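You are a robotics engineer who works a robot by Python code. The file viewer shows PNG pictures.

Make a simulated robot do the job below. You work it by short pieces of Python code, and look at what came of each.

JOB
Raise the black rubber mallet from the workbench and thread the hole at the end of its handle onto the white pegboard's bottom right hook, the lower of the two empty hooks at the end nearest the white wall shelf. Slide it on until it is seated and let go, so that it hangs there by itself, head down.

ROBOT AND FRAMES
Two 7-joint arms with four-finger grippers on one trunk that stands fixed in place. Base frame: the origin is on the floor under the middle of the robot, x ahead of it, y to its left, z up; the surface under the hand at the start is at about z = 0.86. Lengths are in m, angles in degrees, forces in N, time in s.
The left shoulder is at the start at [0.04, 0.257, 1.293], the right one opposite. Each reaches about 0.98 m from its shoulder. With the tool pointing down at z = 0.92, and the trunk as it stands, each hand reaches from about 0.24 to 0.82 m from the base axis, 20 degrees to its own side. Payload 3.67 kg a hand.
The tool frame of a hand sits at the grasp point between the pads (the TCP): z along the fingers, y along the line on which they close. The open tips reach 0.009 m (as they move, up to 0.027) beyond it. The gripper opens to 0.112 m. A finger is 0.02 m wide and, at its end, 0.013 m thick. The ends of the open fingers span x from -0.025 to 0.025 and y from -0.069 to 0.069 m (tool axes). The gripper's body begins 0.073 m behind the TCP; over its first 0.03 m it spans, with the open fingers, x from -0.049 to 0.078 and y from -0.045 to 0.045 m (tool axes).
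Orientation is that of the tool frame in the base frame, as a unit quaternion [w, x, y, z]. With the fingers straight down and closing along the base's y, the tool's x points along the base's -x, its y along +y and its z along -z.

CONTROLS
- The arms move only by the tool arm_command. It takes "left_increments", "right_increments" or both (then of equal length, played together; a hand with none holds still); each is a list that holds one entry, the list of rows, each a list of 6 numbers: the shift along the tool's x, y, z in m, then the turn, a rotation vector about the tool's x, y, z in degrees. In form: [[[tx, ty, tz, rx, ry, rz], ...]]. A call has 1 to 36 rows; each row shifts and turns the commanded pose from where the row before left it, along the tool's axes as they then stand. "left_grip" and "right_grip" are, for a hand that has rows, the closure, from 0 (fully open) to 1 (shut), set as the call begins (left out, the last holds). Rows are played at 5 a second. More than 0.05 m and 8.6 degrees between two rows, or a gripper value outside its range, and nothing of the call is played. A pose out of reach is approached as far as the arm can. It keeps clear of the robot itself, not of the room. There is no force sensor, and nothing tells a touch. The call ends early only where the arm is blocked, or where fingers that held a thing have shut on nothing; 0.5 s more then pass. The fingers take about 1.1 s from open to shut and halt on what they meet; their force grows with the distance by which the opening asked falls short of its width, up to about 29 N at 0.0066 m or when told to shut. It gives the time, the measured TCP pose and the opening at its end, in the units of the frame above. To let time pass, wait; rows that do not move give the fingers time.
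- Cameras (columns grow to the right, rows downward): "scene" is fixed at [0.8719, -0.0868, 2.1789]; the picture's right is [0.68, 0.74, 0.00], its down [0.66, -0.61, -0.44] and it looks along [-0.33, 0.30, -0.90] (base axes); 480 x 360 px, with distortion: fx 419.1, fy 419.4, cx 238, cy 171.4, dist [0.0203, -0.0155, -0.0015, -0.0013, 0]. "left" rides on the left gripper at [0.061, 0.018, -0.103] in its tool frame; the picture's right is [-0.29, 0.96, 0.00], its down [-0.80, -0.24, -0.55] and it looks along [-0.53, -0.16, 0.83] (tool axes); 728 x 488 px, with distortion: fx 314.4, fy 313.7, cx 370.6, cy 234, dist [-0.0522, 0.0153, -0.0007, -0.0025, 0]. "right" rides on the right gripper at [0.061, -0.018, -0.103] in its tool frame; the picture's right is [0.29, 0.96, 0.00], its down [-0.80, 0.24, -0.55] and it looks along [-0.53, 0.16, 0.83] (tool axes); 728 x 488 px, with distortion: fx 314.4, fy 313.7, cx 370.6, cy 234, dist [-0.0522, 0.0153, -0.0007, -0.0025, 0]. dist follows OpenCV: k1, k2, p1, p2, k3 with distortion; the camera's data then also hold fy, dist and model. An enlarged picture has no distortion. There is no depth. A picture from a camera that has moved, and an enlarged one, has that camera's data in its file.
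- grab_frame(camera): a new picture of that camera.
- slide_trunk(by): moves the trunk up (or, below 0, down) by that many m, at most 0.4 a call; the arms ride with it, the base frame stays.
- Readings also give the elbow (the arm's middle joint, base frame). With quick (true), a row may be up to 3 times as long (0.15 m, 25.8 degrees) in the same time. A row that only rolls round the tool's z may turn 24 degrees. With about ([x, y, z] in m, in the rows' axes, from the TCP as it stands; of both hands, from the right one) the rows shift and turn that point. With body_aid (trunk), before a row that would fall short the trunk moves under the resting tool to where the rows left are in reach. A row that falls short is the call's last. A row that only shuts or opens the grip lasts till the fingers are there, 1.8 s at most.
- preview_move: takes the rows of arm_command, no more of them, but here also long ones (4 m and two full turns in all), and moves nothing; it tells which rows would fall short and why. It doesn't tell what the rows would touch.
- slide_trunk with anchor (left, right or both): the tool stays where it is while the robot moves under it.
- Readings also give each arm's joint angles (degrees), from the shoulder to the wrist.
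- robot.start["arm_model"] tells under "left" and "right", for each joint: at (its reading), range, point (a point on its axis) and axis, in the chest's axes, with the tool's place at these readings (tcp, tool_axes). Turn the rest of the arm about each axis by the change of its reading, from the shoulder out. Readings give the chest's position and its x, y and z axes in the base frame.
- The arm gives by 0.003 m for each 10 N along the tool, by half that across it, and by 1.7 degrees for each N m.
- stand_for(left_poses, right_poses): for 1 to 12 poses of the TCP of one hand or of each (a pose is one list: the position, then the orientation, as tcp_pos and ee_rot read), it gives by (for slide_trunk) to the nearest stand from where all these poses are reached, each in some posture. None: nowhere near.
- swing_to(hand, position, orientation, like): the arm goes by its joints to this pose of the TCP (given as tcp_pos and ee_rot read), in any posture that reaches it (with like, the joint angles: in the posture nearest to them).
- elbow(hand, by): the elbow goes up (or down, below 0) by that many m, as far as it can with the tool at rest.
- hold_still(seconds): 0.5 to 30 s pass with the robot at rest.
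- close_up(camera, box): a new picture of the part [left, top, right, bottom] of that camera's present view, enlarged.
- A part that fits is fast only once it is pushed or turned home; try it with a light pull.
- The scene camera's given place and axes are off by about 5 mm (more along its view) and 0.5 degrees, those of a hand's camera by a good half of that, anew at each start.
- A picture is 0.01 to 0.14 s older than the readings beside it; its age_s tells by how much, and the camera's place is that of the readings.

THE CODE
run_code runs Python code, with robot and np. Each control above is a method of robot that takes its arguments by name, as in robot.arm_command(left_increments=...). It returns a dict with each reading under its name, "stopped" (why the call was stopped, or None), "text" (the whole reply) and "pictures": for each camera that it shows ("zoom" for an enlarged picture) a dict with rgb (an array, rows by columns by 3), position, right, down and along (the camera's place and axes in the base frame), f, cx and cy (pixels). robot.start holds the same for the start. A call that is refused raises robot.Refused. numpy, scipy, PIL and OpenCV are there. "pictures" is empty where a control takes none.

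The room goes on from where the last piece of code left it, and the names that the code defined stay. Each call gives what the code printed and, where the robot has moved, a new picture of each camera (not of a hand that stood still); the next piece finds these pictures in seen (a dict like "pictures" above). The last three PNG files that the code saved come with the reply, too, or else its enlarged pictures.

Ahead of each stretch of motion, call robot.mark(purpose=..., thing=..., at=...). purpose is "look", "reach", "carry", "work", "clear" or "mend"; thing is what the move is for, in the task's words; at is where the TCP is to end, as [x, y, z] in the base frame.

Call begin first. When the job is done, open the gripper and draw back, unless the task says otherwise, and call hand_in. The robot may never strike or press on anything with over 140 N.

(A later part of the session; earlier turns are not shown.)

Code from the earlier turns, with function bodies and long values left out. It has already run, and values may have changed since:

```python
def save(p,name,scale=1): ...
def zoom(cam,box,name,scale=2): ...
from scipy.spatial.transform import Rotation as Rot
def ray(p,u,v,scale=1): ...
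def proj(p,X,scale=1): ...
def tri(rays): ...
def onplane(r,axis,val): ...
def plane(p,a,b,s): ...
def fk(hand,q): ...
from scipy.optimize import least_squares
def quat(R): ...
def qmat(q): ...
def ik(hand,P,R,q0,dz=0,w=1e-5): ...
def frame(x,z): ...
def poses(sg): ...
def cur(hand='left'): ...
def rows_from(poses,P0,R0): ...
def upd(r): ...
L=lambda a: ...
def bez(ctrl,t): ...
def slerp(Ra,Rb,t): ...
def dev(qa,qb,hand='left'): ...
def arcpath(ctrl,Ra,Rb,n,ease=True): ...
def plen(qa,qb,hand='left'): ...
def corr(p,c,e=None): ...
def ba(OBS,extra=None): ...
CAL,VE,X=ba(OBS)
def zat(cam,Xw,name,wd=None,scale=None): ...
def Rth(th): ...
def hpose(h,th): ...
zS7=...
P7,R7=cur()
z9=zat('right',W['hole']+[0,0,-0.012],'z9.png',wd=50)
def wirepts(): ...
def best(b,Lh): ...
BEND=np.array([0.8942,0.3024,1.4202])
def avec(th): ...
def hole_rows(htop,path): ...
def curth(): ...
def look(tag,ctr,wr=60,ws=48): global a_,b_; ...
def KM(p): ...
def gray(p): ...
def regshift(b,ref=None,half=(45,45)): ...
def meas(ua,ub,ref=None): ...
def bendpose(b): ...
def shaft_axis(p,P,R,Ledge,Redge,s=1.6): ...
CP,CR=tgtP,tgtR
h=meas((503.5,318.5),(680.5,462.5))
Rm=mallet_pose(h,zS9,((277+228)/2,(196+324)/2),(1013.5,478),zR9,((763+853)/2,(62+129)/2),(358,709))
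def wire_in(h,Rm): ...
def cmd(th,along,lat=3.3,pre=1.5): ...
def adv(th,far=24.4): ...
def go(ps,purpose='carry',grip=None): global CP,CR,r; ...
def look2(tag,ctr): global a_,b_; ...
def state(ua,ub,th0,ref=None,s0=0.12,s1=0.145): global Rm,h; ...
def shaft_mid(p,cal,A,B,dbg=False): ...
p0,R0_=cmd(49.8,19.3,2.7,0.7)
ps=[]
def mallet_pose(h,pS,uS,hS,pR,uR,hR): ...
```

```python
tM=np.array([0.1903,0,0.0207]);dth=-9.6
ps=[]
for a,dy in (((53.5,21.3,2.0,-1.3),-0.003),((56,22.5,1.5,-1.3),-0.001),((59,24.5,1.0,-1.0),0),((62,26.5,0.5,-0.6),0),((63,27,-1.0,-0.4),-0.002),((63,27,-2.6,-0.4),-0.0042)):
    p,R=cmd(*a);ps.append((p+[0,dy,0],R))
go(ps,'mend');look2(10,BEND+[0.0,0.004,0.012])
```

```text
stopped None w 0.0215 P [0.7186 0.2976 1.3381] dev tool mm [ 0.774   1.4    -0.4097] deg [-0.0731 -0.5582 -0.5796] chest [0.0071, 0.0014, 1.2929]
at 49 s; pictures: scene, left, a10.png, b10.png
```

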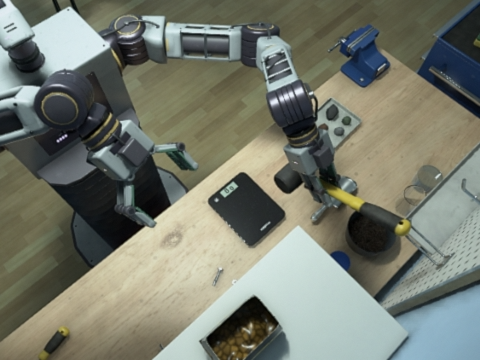

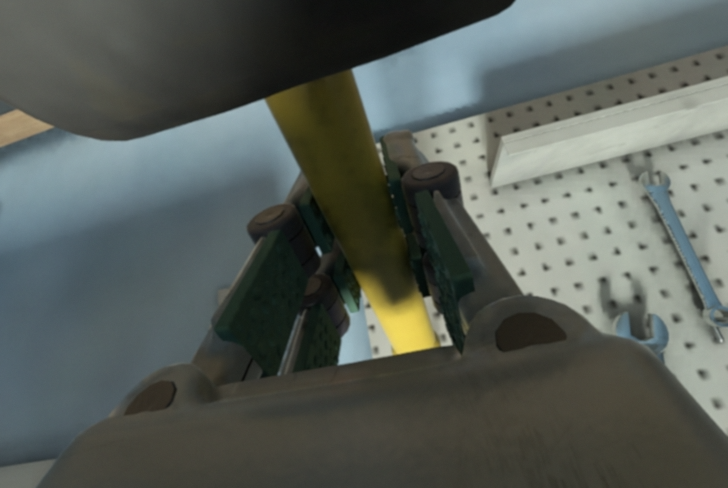

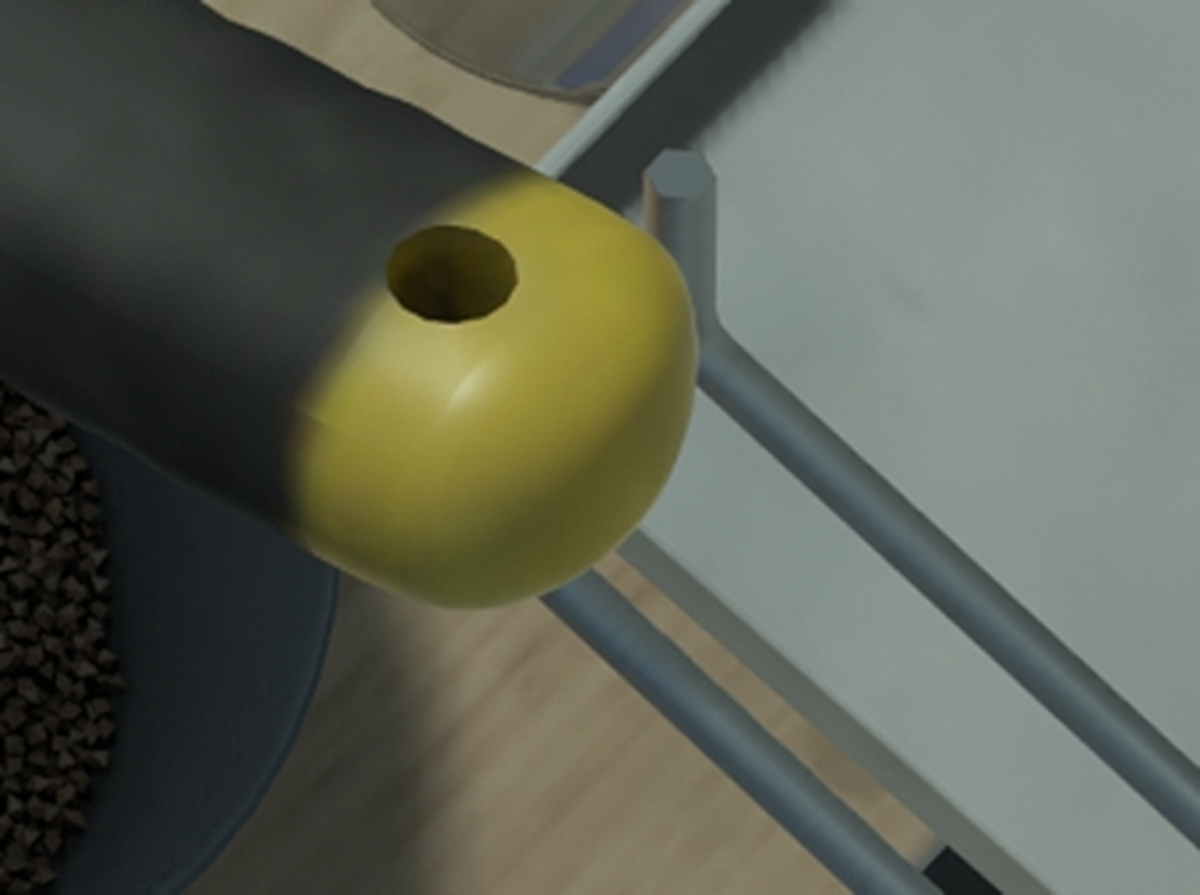

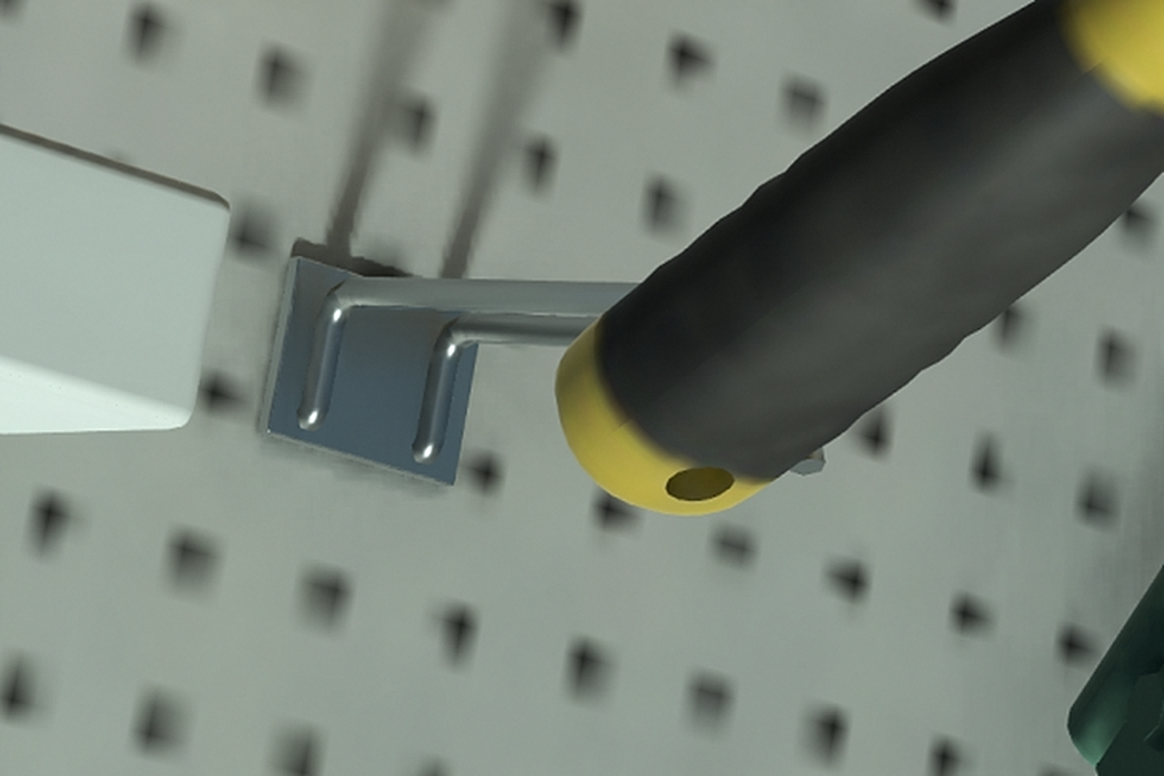

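```python
state((452,274),(699.5,483.5),63,s0=0.088,s1=0.098)
```

```text
edges -43.75 30.0
edges -52.0 39.0
in hand [ 9.1726 -0.0143] [ 0.0023 -0.0016 -0.0048] theta 61.614271427025905 rest [ 0.0174  0.0001 -0.5982]
hole [0.879  0.3017 1.4465] [0.0003 0.0003] 0.9605818
tip [-2.2174  0.717   9.8983]
bend [-0.9405  0.6865 30.3505]
shank+4 [-4.3476  0.6816 32.47  ]
shank+8 [-7.7547  0.6767 34.5896]
TCP in mallet [ 0.1926 -0.0021  0.0191] [ 0.0011 -9.1726  0.0143] cmd in mallet [ 0.1918 -0.0035  0.0194] [ 0.0276 -8.6143  0.5984]
at 49 s; pictures: n.png
```

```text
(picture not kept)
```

```python
ps=[(CP+[0,-0.0025,0],CR),(CP+[0,-0.005,0],CR)]
go(ps,'mend');look2(11,BEND+[0.0,0.004,0.012])
```

```text
stopped None w 0.0215 P [0.7211 0.2962 1.3385] dev tool mm [-1.4633  5.      0.7754] deg [-0.0376 -0.5582 -1.1954] chest [0.0072, 0.0018, 1.2929]
at 49 s; pictures: scene, left, a11.png, b11.png
```

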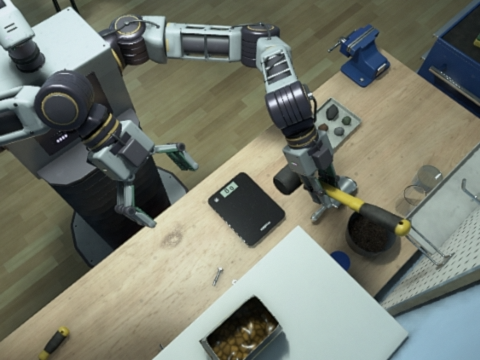

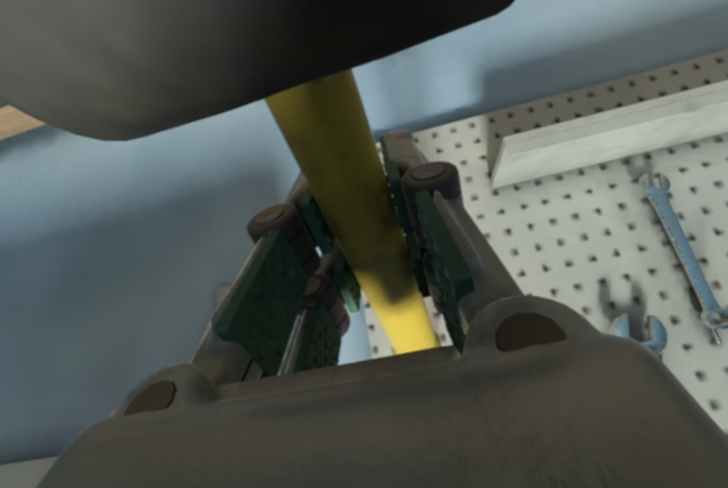

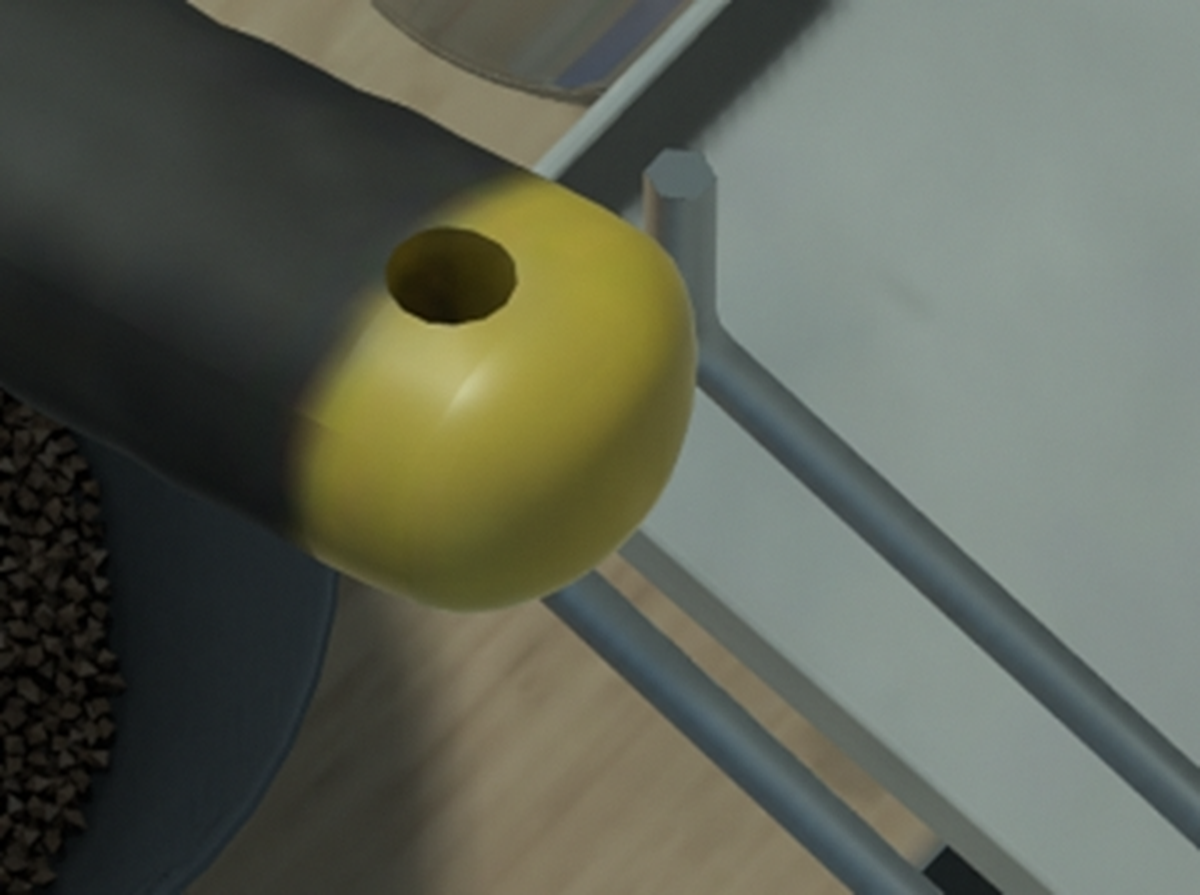

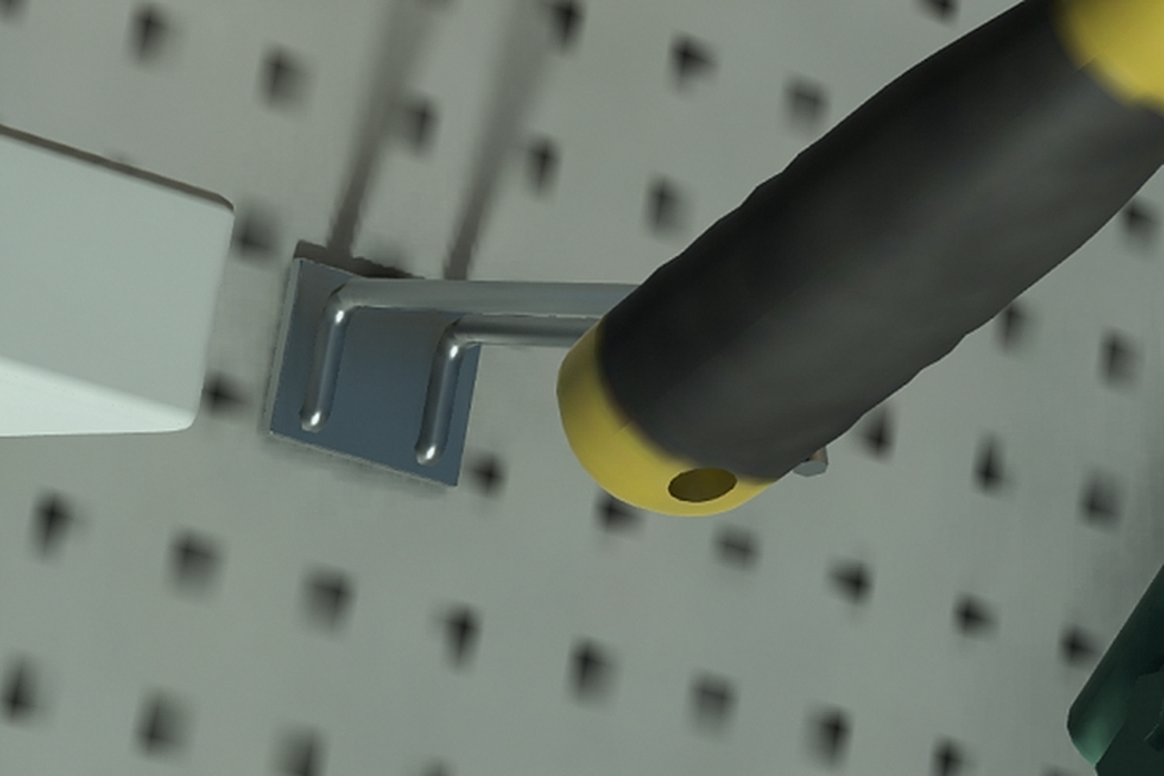

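```python
state((451,275.5),(702,485),62,s0=0.088,s1=0.098)
c1=zat('scene',h+Rm@[0,-0.006,0.008],'c1.png',wd=24);c2=zat('right',h+Rm@[0,-0.006,0.01],'c2.png',wd=40)
c3=zat('scene',h+Rm@[0.278,0,0.0127],'c3.png',wd=80)
for X_ in ([0.003,-0.0168,0.0127],[0,0,0]): print(proj(corr(c1,CAL['scene']),h+Rm@X_,2.5),proj(corr(c2,CAL['right']),h+Rm@X_,1.6))
```

```text
edges -45.25 28.0
edges -50.75 41.0
in hand [ 8.8233 -0.131 ] [ 0.0224 -0.0154 -0.0437] theta 61.263624571533434 rest [ 0.1404  0.0016 -1.3188]
hole [0.8789 0.3016 1.4466] [0.0004 0.0004] 0.97135776
tip [-2.128   0.8491 10.0213]
bend [-0.7267  0.8815 30.4653]
shank+4 [-4.1205  0.8386 32.6056]
shank+8 [-7.5144  0.7957 34.7459]
TCP in mallet [ 0.1904 -0.0009  0.0189] [ 0.0101 -8.8233  0.1307] cmd in mallet [ 0.1921 -0.0059  0.0184] [-0.0451 -8.2649  1.3266]
[433.6542 614.7831] [488.3562 301.3997]
[675.0267 253.6654] [673.5519 519.2451]
at 49 s; pictures: c1.png, c2.png, c3.png
```

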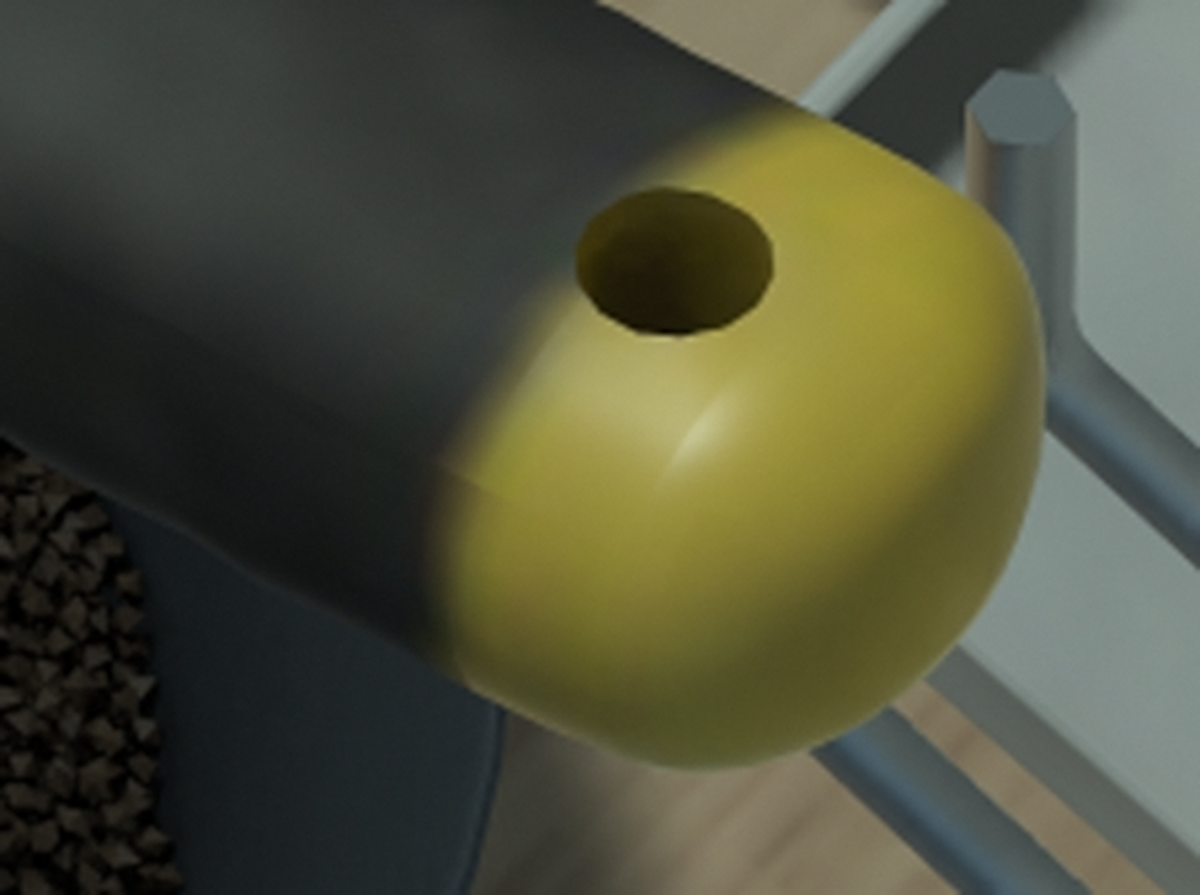

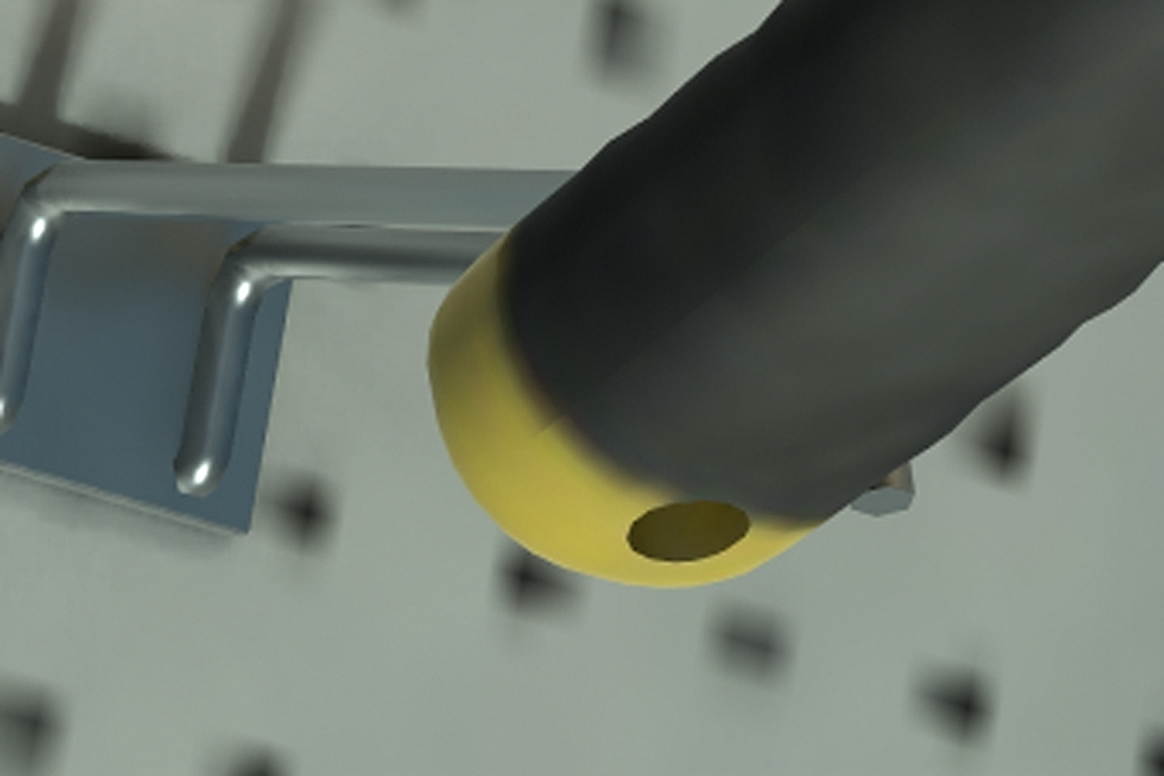

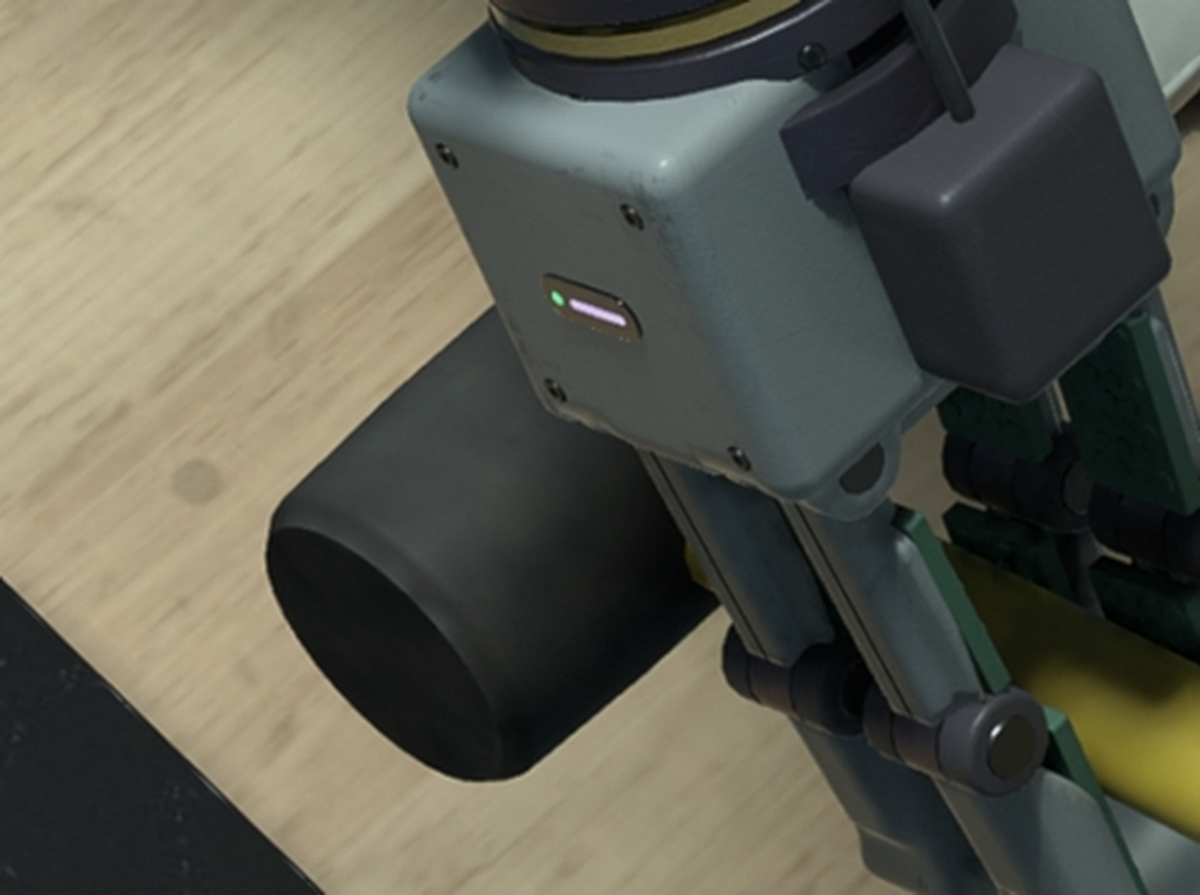

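```python
def rel(pS,hS,fS,pR,hR,fR,R):
    a=corr(pS,CAL['scene']);b=corr(pR,CAL['right'])
    h0,_=tri([ray(a,*hS,2.5),ray(b,*hR,1.6)])
    f0,e=tri([ray(a,*(np.array(fS)+proj(a,h0,2.5)-hS),2.5),ray(b,*(np.array(fR)+proj(b,h0,1.6)-hR),1.6)])
    return 1e3*R.T@(f0-h0),e
print('seam now',rel(c1,(674.5,262),(456,474),c2,(688,531),(556,421),Rm))
print('seam before',rel(zS7,(526.5,182.5),(437,277),z9,(560,561),(419,449),R7))
print('centre now',rel(c1,(674.5,262),((794+448)/2,(101+668)/2),c2,(688,531),((512+822)/2,(228+524)/2),Rm))
c4=zat('right',h+Rm@[0.278,0,0.0127],'c4.png',wd=170)
for X_ in ([0.278,-0.052,0.0127],[0.278,0.052,0.0127]): print(proj(corr(c3,CAL['scene']),h+Rm@X_,2.5),proj(corr(c4,CAL['right']),h+Rm@X_,1.6))
```

```text
seam now (array([  2.9872, -13.6901,   4.1955]), array([0.0001, 0.0001]))
seam before (array([  2.6667, -13.7431,   4.5278]), array([0.0001, 0.0001]))
centre now (array([ 3.1332, -1.4425, 10.9917]), array([0.0005, 0.0005]))
[374.1048 661.4146] [385.3774 274.2625]
[832.8933 250.4205] [736.1748 502.5384]
at 49 s; pictures: c4.png
```

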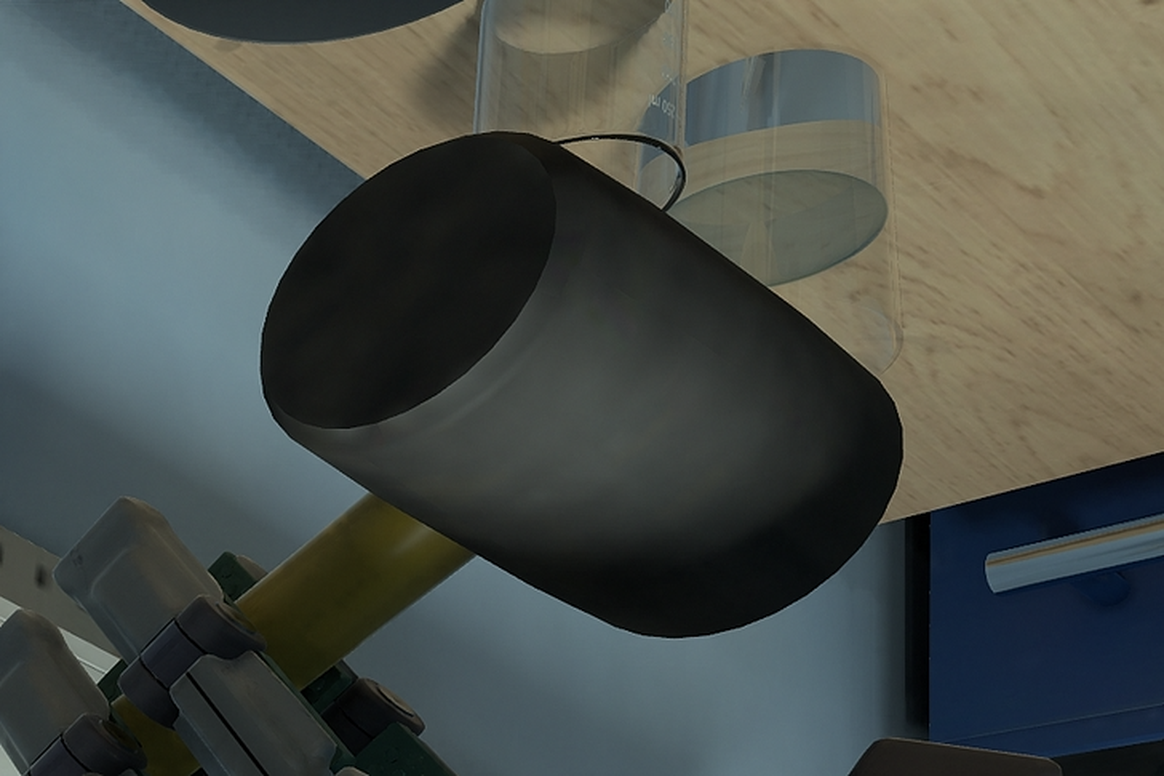

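```python
tM=np.array([0.1915,0,0.0192]);dth=-8.7
ps=[]
for a,dy in (((61.3,30,-0.4,0),-0.004),((61,29.5,0.3,0),0),((60,27.5,0.6,0),0.0005),((58.5,25,0.9,0),0.0005),((58,24,1.0,0),0.0005)):
    p,R=cmd(*a);ps.append((p+[0,dy,0],R))
go(ps,'mend');look2(12,BEND+[0.0,0.004,0.008])
```

```text
stopped None w 0.0215 P [0.7305 0.3017 1.3234] dev tool mm [-0.3523  0.8     0.1989] deg [0.3345 0.205  0.2427] chest [0.0061, 0.0015, 1.2926]
at 51 s; pictures: scene, left, a12.png, b12.png
```

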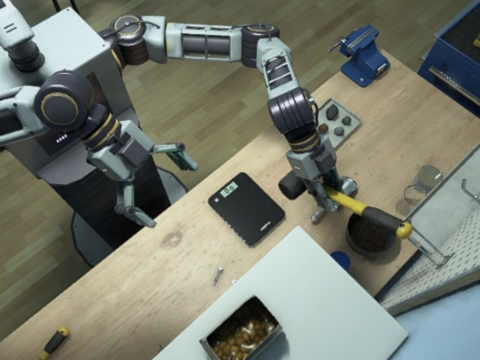

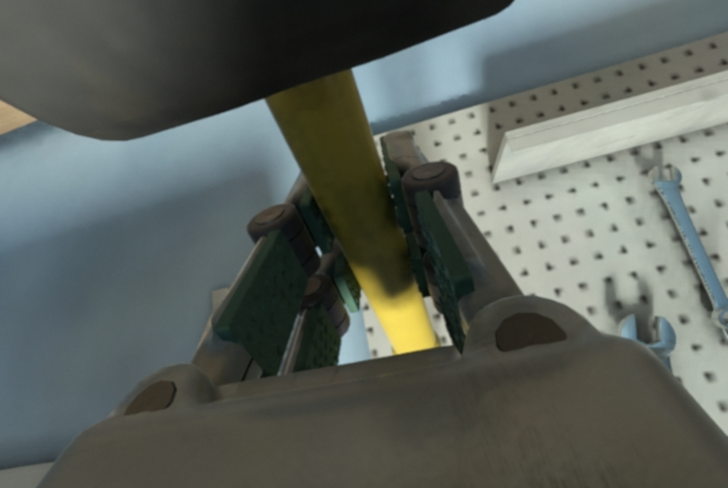

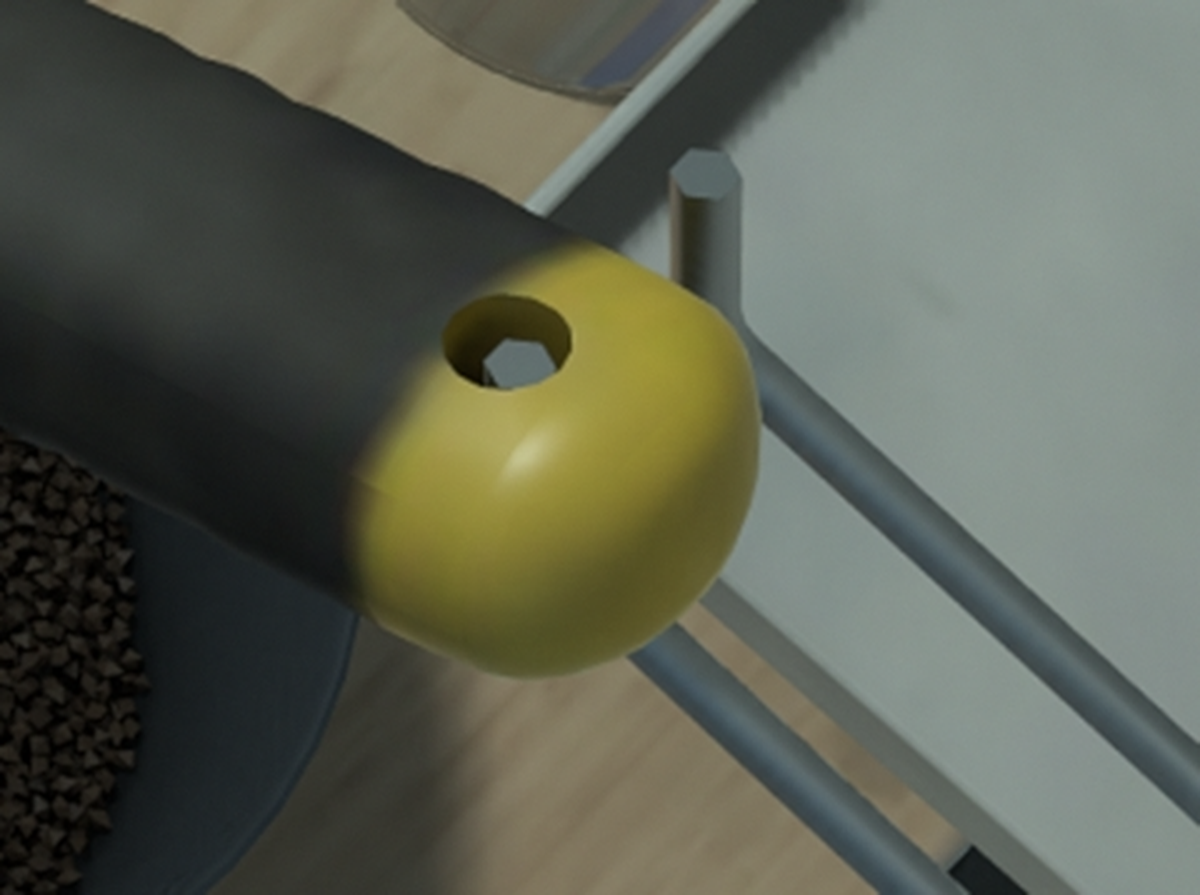

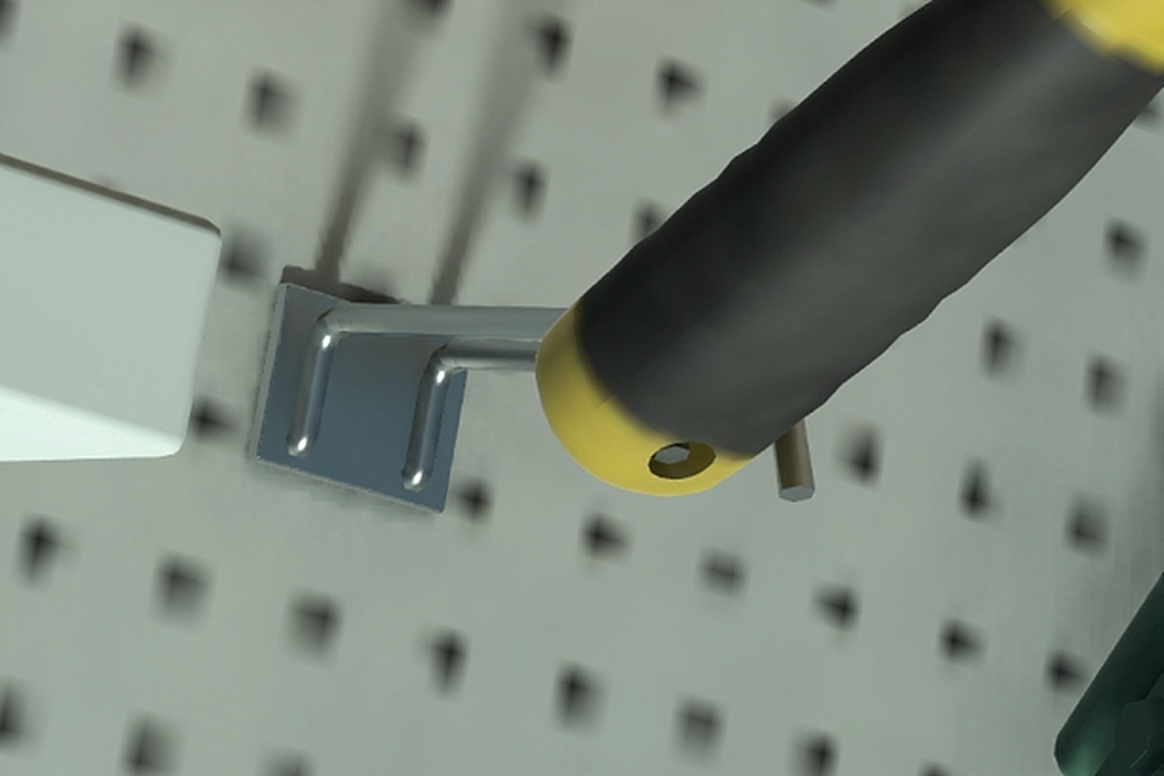

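```python
state((507,342.5),(681.5,460.5),58,s0=0.088,s1=0.098)
```

```text
edges -36.5 -2.5
edges -40.25 50.25
in hand [14.485  -7.4237] [ 1.6704 -1.0438 -2.4746] theta 63.990724542579706 rest [ 0.2623  0.0163 -7.1046]
hole [0.8838 0.3029 1.4394] [0.0004 0.0004] 0.96813303
tip [-1.2872 -0.6048  1.3688]
bend [-0.8685 -0.5084 21.8563]
shank+4 [-4.3385 -0.9015 23.8326]
shank+8 [-7.8085 -1.2946 25.8089]
TCP in mallet [0.1873 0.0223 0.0371] [  0.9384 -14.4647   7.3841] cmd in mallet [0.1878 0.0216 0.037 ] [  0.65   -14.6881   7.0993]
at 51 s; pictures: n.png
```

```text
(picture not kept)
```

```python
state((507,342.5),(681.5,460.5),58,s0=0.118,s1=0.135)
```

```text
edges -31.75 32.75
edges -37.0 50.25
in hand [ 8.6625 -0.0553] [ 0.0074 -0.0052 -0.0184] theta 58.16823007913025 rest [ 0.2936 -0.0006  0.2355]
hole [0.8838 0.3029 1.4394] [0.0004 0.0004] 0.96813303
tip [-1.2083 -0.4346  1.4992]
bend [ 1.2955 -0.3906 21.8376]
shank+4 [-1.9777 -0.3353 24.1579]
shank+8 [-5.251  -0.2799 26.4782]
TCP in mallet [ 0.1914 -0.0019  0.0177] [ 0.0042 -8.6625  0.0552] cmd in mallet [ 0.1918 -0.0027  0.0176] [-0.3113 -8.8676 -0.2123]
at 51 s; pictures: n.png
```

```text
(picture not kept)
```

```python
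tM=np.array([0.1918,0,0.0177]);dth=-8.85;YC=0.3005
ps=[cmd(57.7,20.3,1.2,0),cmd(57.2,18.7,1.1,0.1),cmd(56.8,17.2,1.0,0.2)]
go(ps);look2(13,BEND+[0.0,0.004,0.008])
```

```text
stopped None w 0.0215 P [0.735  0.3005 1.317 ] dev tool mm [-1.2646  0.     -1.1408] deg [ 0.     -0.3484  0.    ] chest [0.0061, 0.0014, 1.2926]
at 52 s; pictures: scene, left, a13.png, b13.png
```

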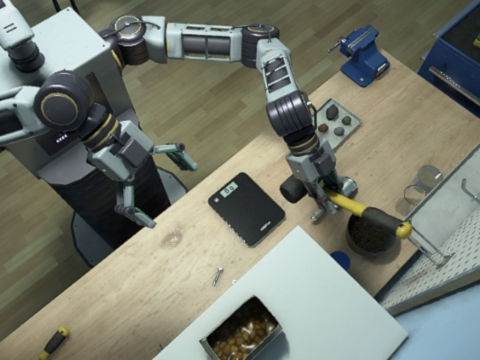

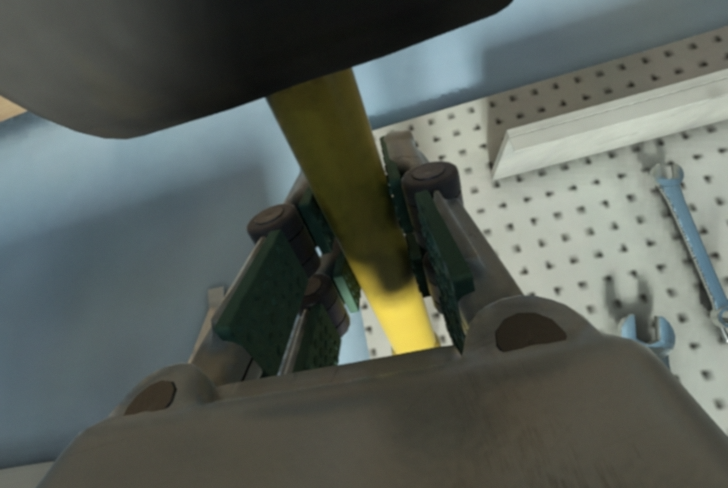

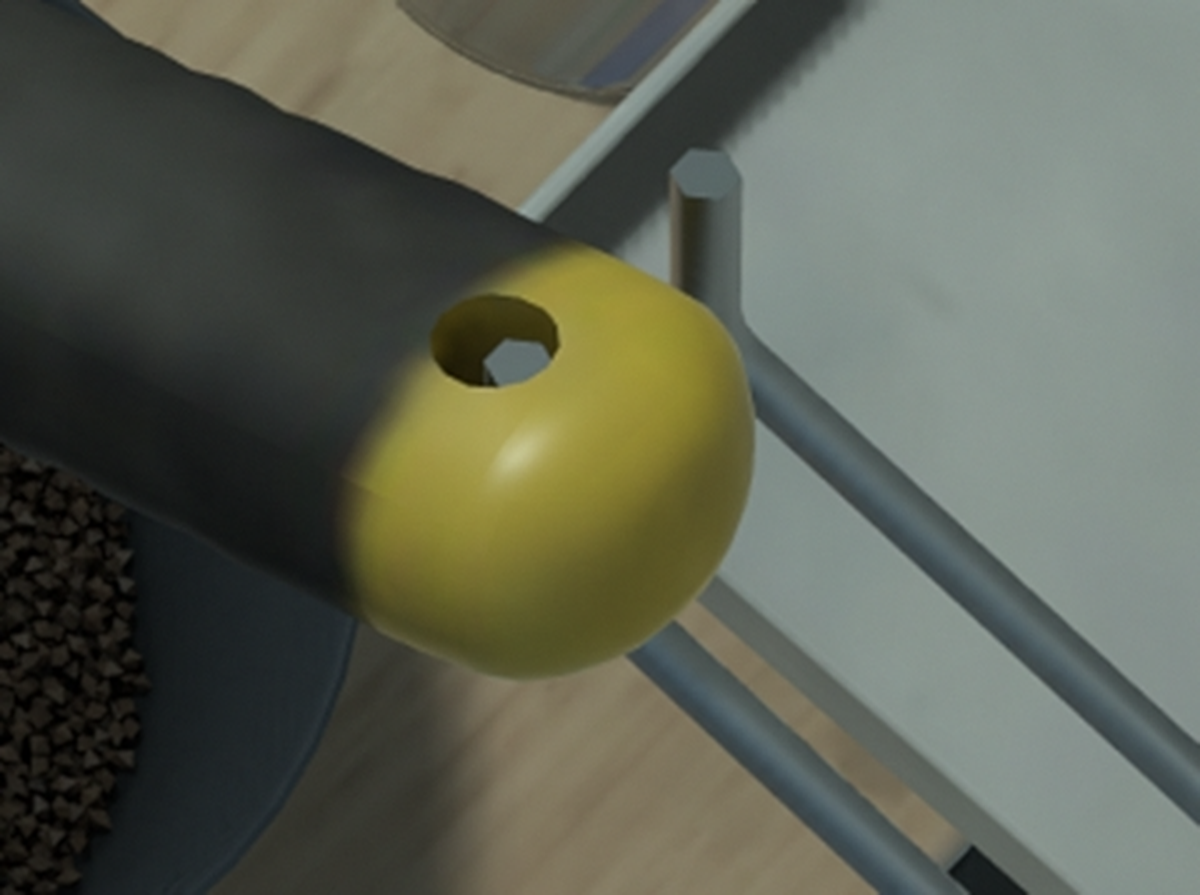

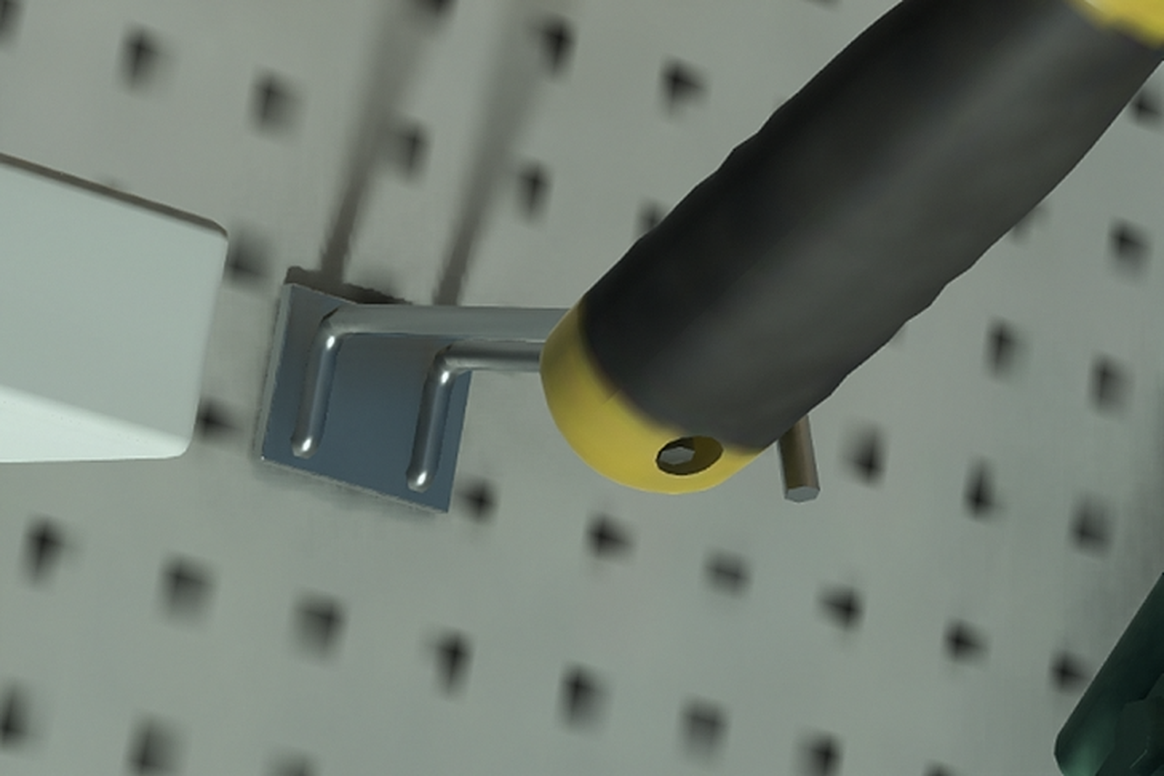

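```python
state((495,341),(688.5,456),56,s0=0.118,s1=0.135)
```

```text
edges -33.25 31.0
edges -38.75 48.25
in hand [8.1395 0.05  ] [-0.0074  0.0054  0.0167] theta 55.94112229811669 rest [-0.   -0.    0.05]
hole [0.8831 0.3026 1.4389] [0.0004 0.0004] 0.97436446
tip [-1.9948 -0.1839  1.4827]
bend [ 1.2972 -0.2367 21.7084]
shank+4 [-1.8835 -0.204  24.1544]
shank+8 [-5.0643 -0.1712 26.6003]
TCP in mallet [ 0.191  -0.0023  0.018 ] [-0.0036 -8.1395 -0.0499] cmd in mallet [ 0.1921 -0.0023  0.0193] [-0.0034 -7.7911 -0.0499]
at 52 s; pictures: n.png
```

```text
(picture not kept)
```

```python
tM=np.array([0.1912,0,0.0180]);dth=-8.1
def far(th,xb):
    t=np.radians(th-3.5);return 23.5-((xb+5.3)*np.cos(t)-2.4)/np.sin(t)
def cmd2(th,lead,psi,lat=3.1,along=None,pre=0.5):
    along=far(th,lat) if along is None else along
    R=Rth(th);htop=BEND-R@np.array([lat,0,along])*1e-3;htop[1]=YC
    Rp=R@Rot.from_euler('z',psi,degrees=True).as_matrix()
    return htop+Rp@(tM+[0,0,lead*1e-3]),Rp@Rot.from_euler('y',dth+pre,degrees=True).as_matrix()
ps=[cmd2(54,0,-1,1.8),cmd2(52,0,-4,2.3),cmd2(50,0,-8,2.7),cmd2(48.5,1,-12,2.9),cmd2(47.5,3,-14),
    cmd2(47,5,-11),cmd2(46.5,6,-6),cmd2(46,7,0),cmd2(45.5,7,6),cmd2(45,7,10),cmd2(45,7,11),cmd2(44.7,7,8),cmd2(44.4,7,3),cmd2(44,7,0)]
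go(ps);look2(14,BEND+[0.0,0.004,0.005])
```

```text
stopped None w 0.0219 P [0.7658 0.3025 1.2857] dev tool mm [-3.0048  2.     -6.2287] deg [-0.4091  0.3674  0.2067] chest [0.0025, 0.0011, 1.2932]
at 55 s; pictures: scene, left, a14.png, b14.png
```

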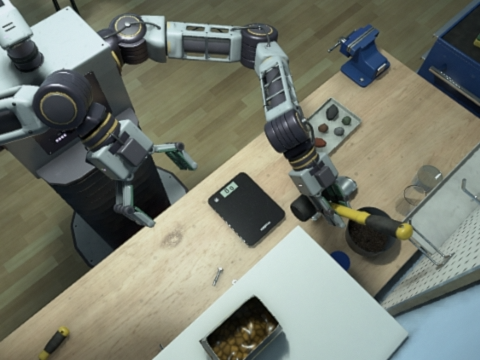

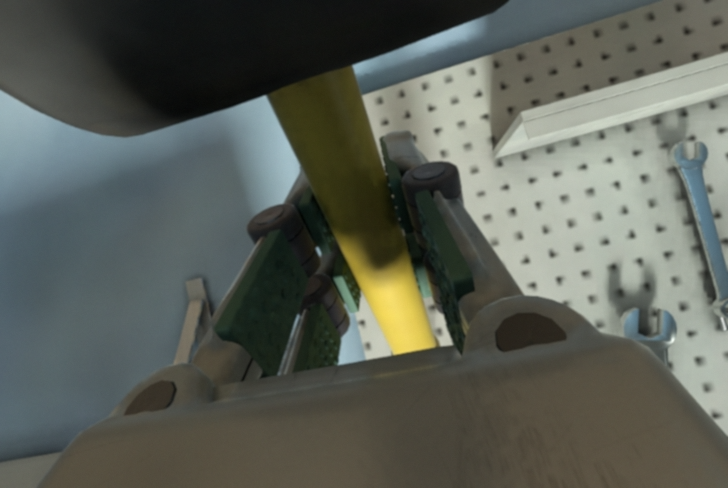

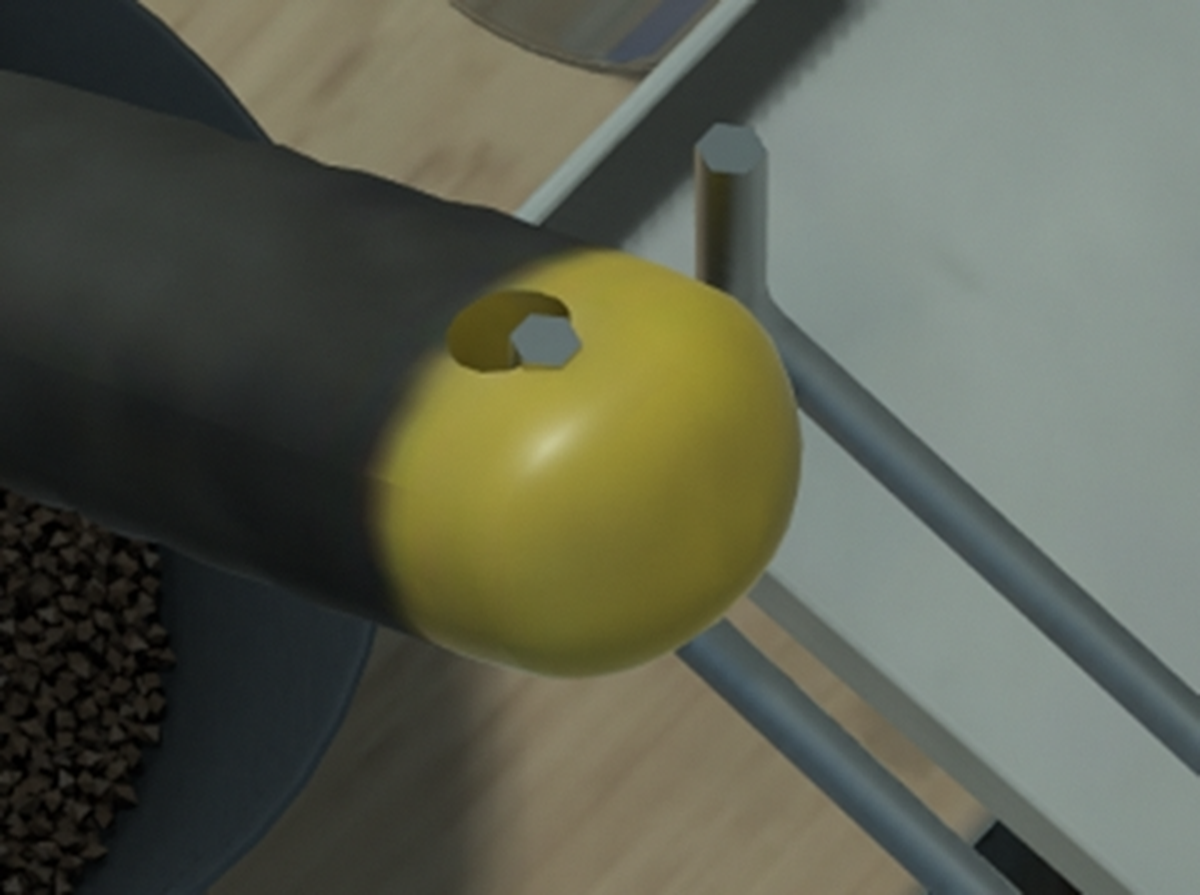

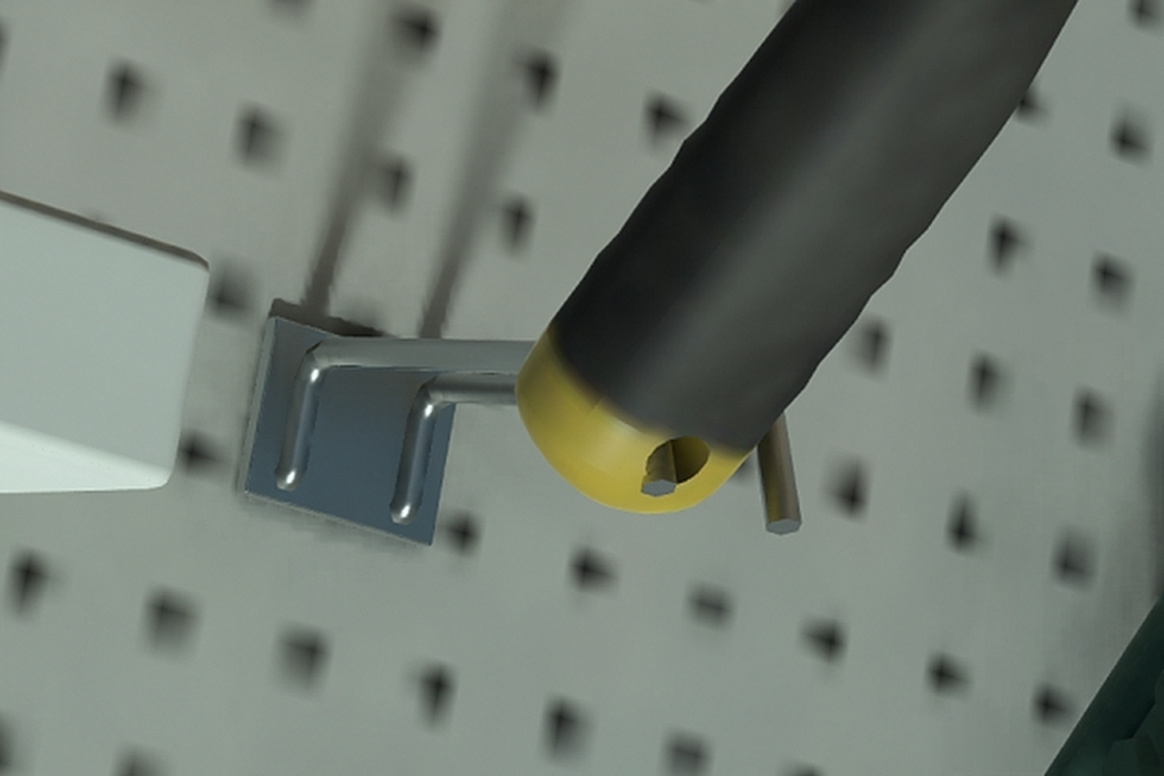

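```python
state((509,331.5),(677,460.5),44)
```

```text
edges -33.5 30.25
edges -34.25 50.0
in hand [ 7.9055 -0.5707] [ 0.2027 -0.1754 -0.1902] theta 44.672304054163185 rest [-0.4341 -0.0016 -0.4236]
hole [0.8833 0.3031 1.4352] [0.0005 0.0005] 0.964907
tip [-4.1815 -0.6851 -0.9388]
bend [ 3.0007 -0.8274 18.2528]
shank+4 [ 0.3592 -0.8398 21.2733]
shank+8 [-2.2822 -0.8523 24.2939]
TCP in mallet [0.1889 0.0006 0.0215] [ 0.0394 -7.9054  0.5697] cmd in mallet [ 0.191  -0.0014  0.0281] [ 0.464  -8.2706  0.3915]
at 55 s; pictures: n.png
```

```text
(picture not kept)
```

```python
tM=np.array([0.1900,0,0.0212]);dth=-7.9
ps=[cmd2(th,7.5,psi) for th,psi in ((44.5,-2),(44.3,-6),(44,-11),(43.7,-16),(43.4,-21),(43,-26),(42.6,-30),(42.2,-33.5),(42,-35))]
P,R=ps[-1];print(P,R.T@(np.array([0.761,0.152,1.456])-P))
pv=robot.preview_move(left_increments=[rows_from(ps,CP,CR)])['text'];print(pv)
if pv.startswith('every'):
    go(ps);look2(15,BEND+[0.0,0.004,0.005])
```

```text
[0.801  0.1915 1.2989] [-0.068  -0.084  -0.1271]
every row is in reach
stopped None w 0.0219 P [0.7979 0.1951 1.3007] dev tool mm [-1.9159  3.3361 -3.2893] deg [-1.1408  0.3301  0.7201] chest [0.0039, 0.0018, 1.2904]
at 57 s; pictures: scene, left, a15.png, b15.png
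```

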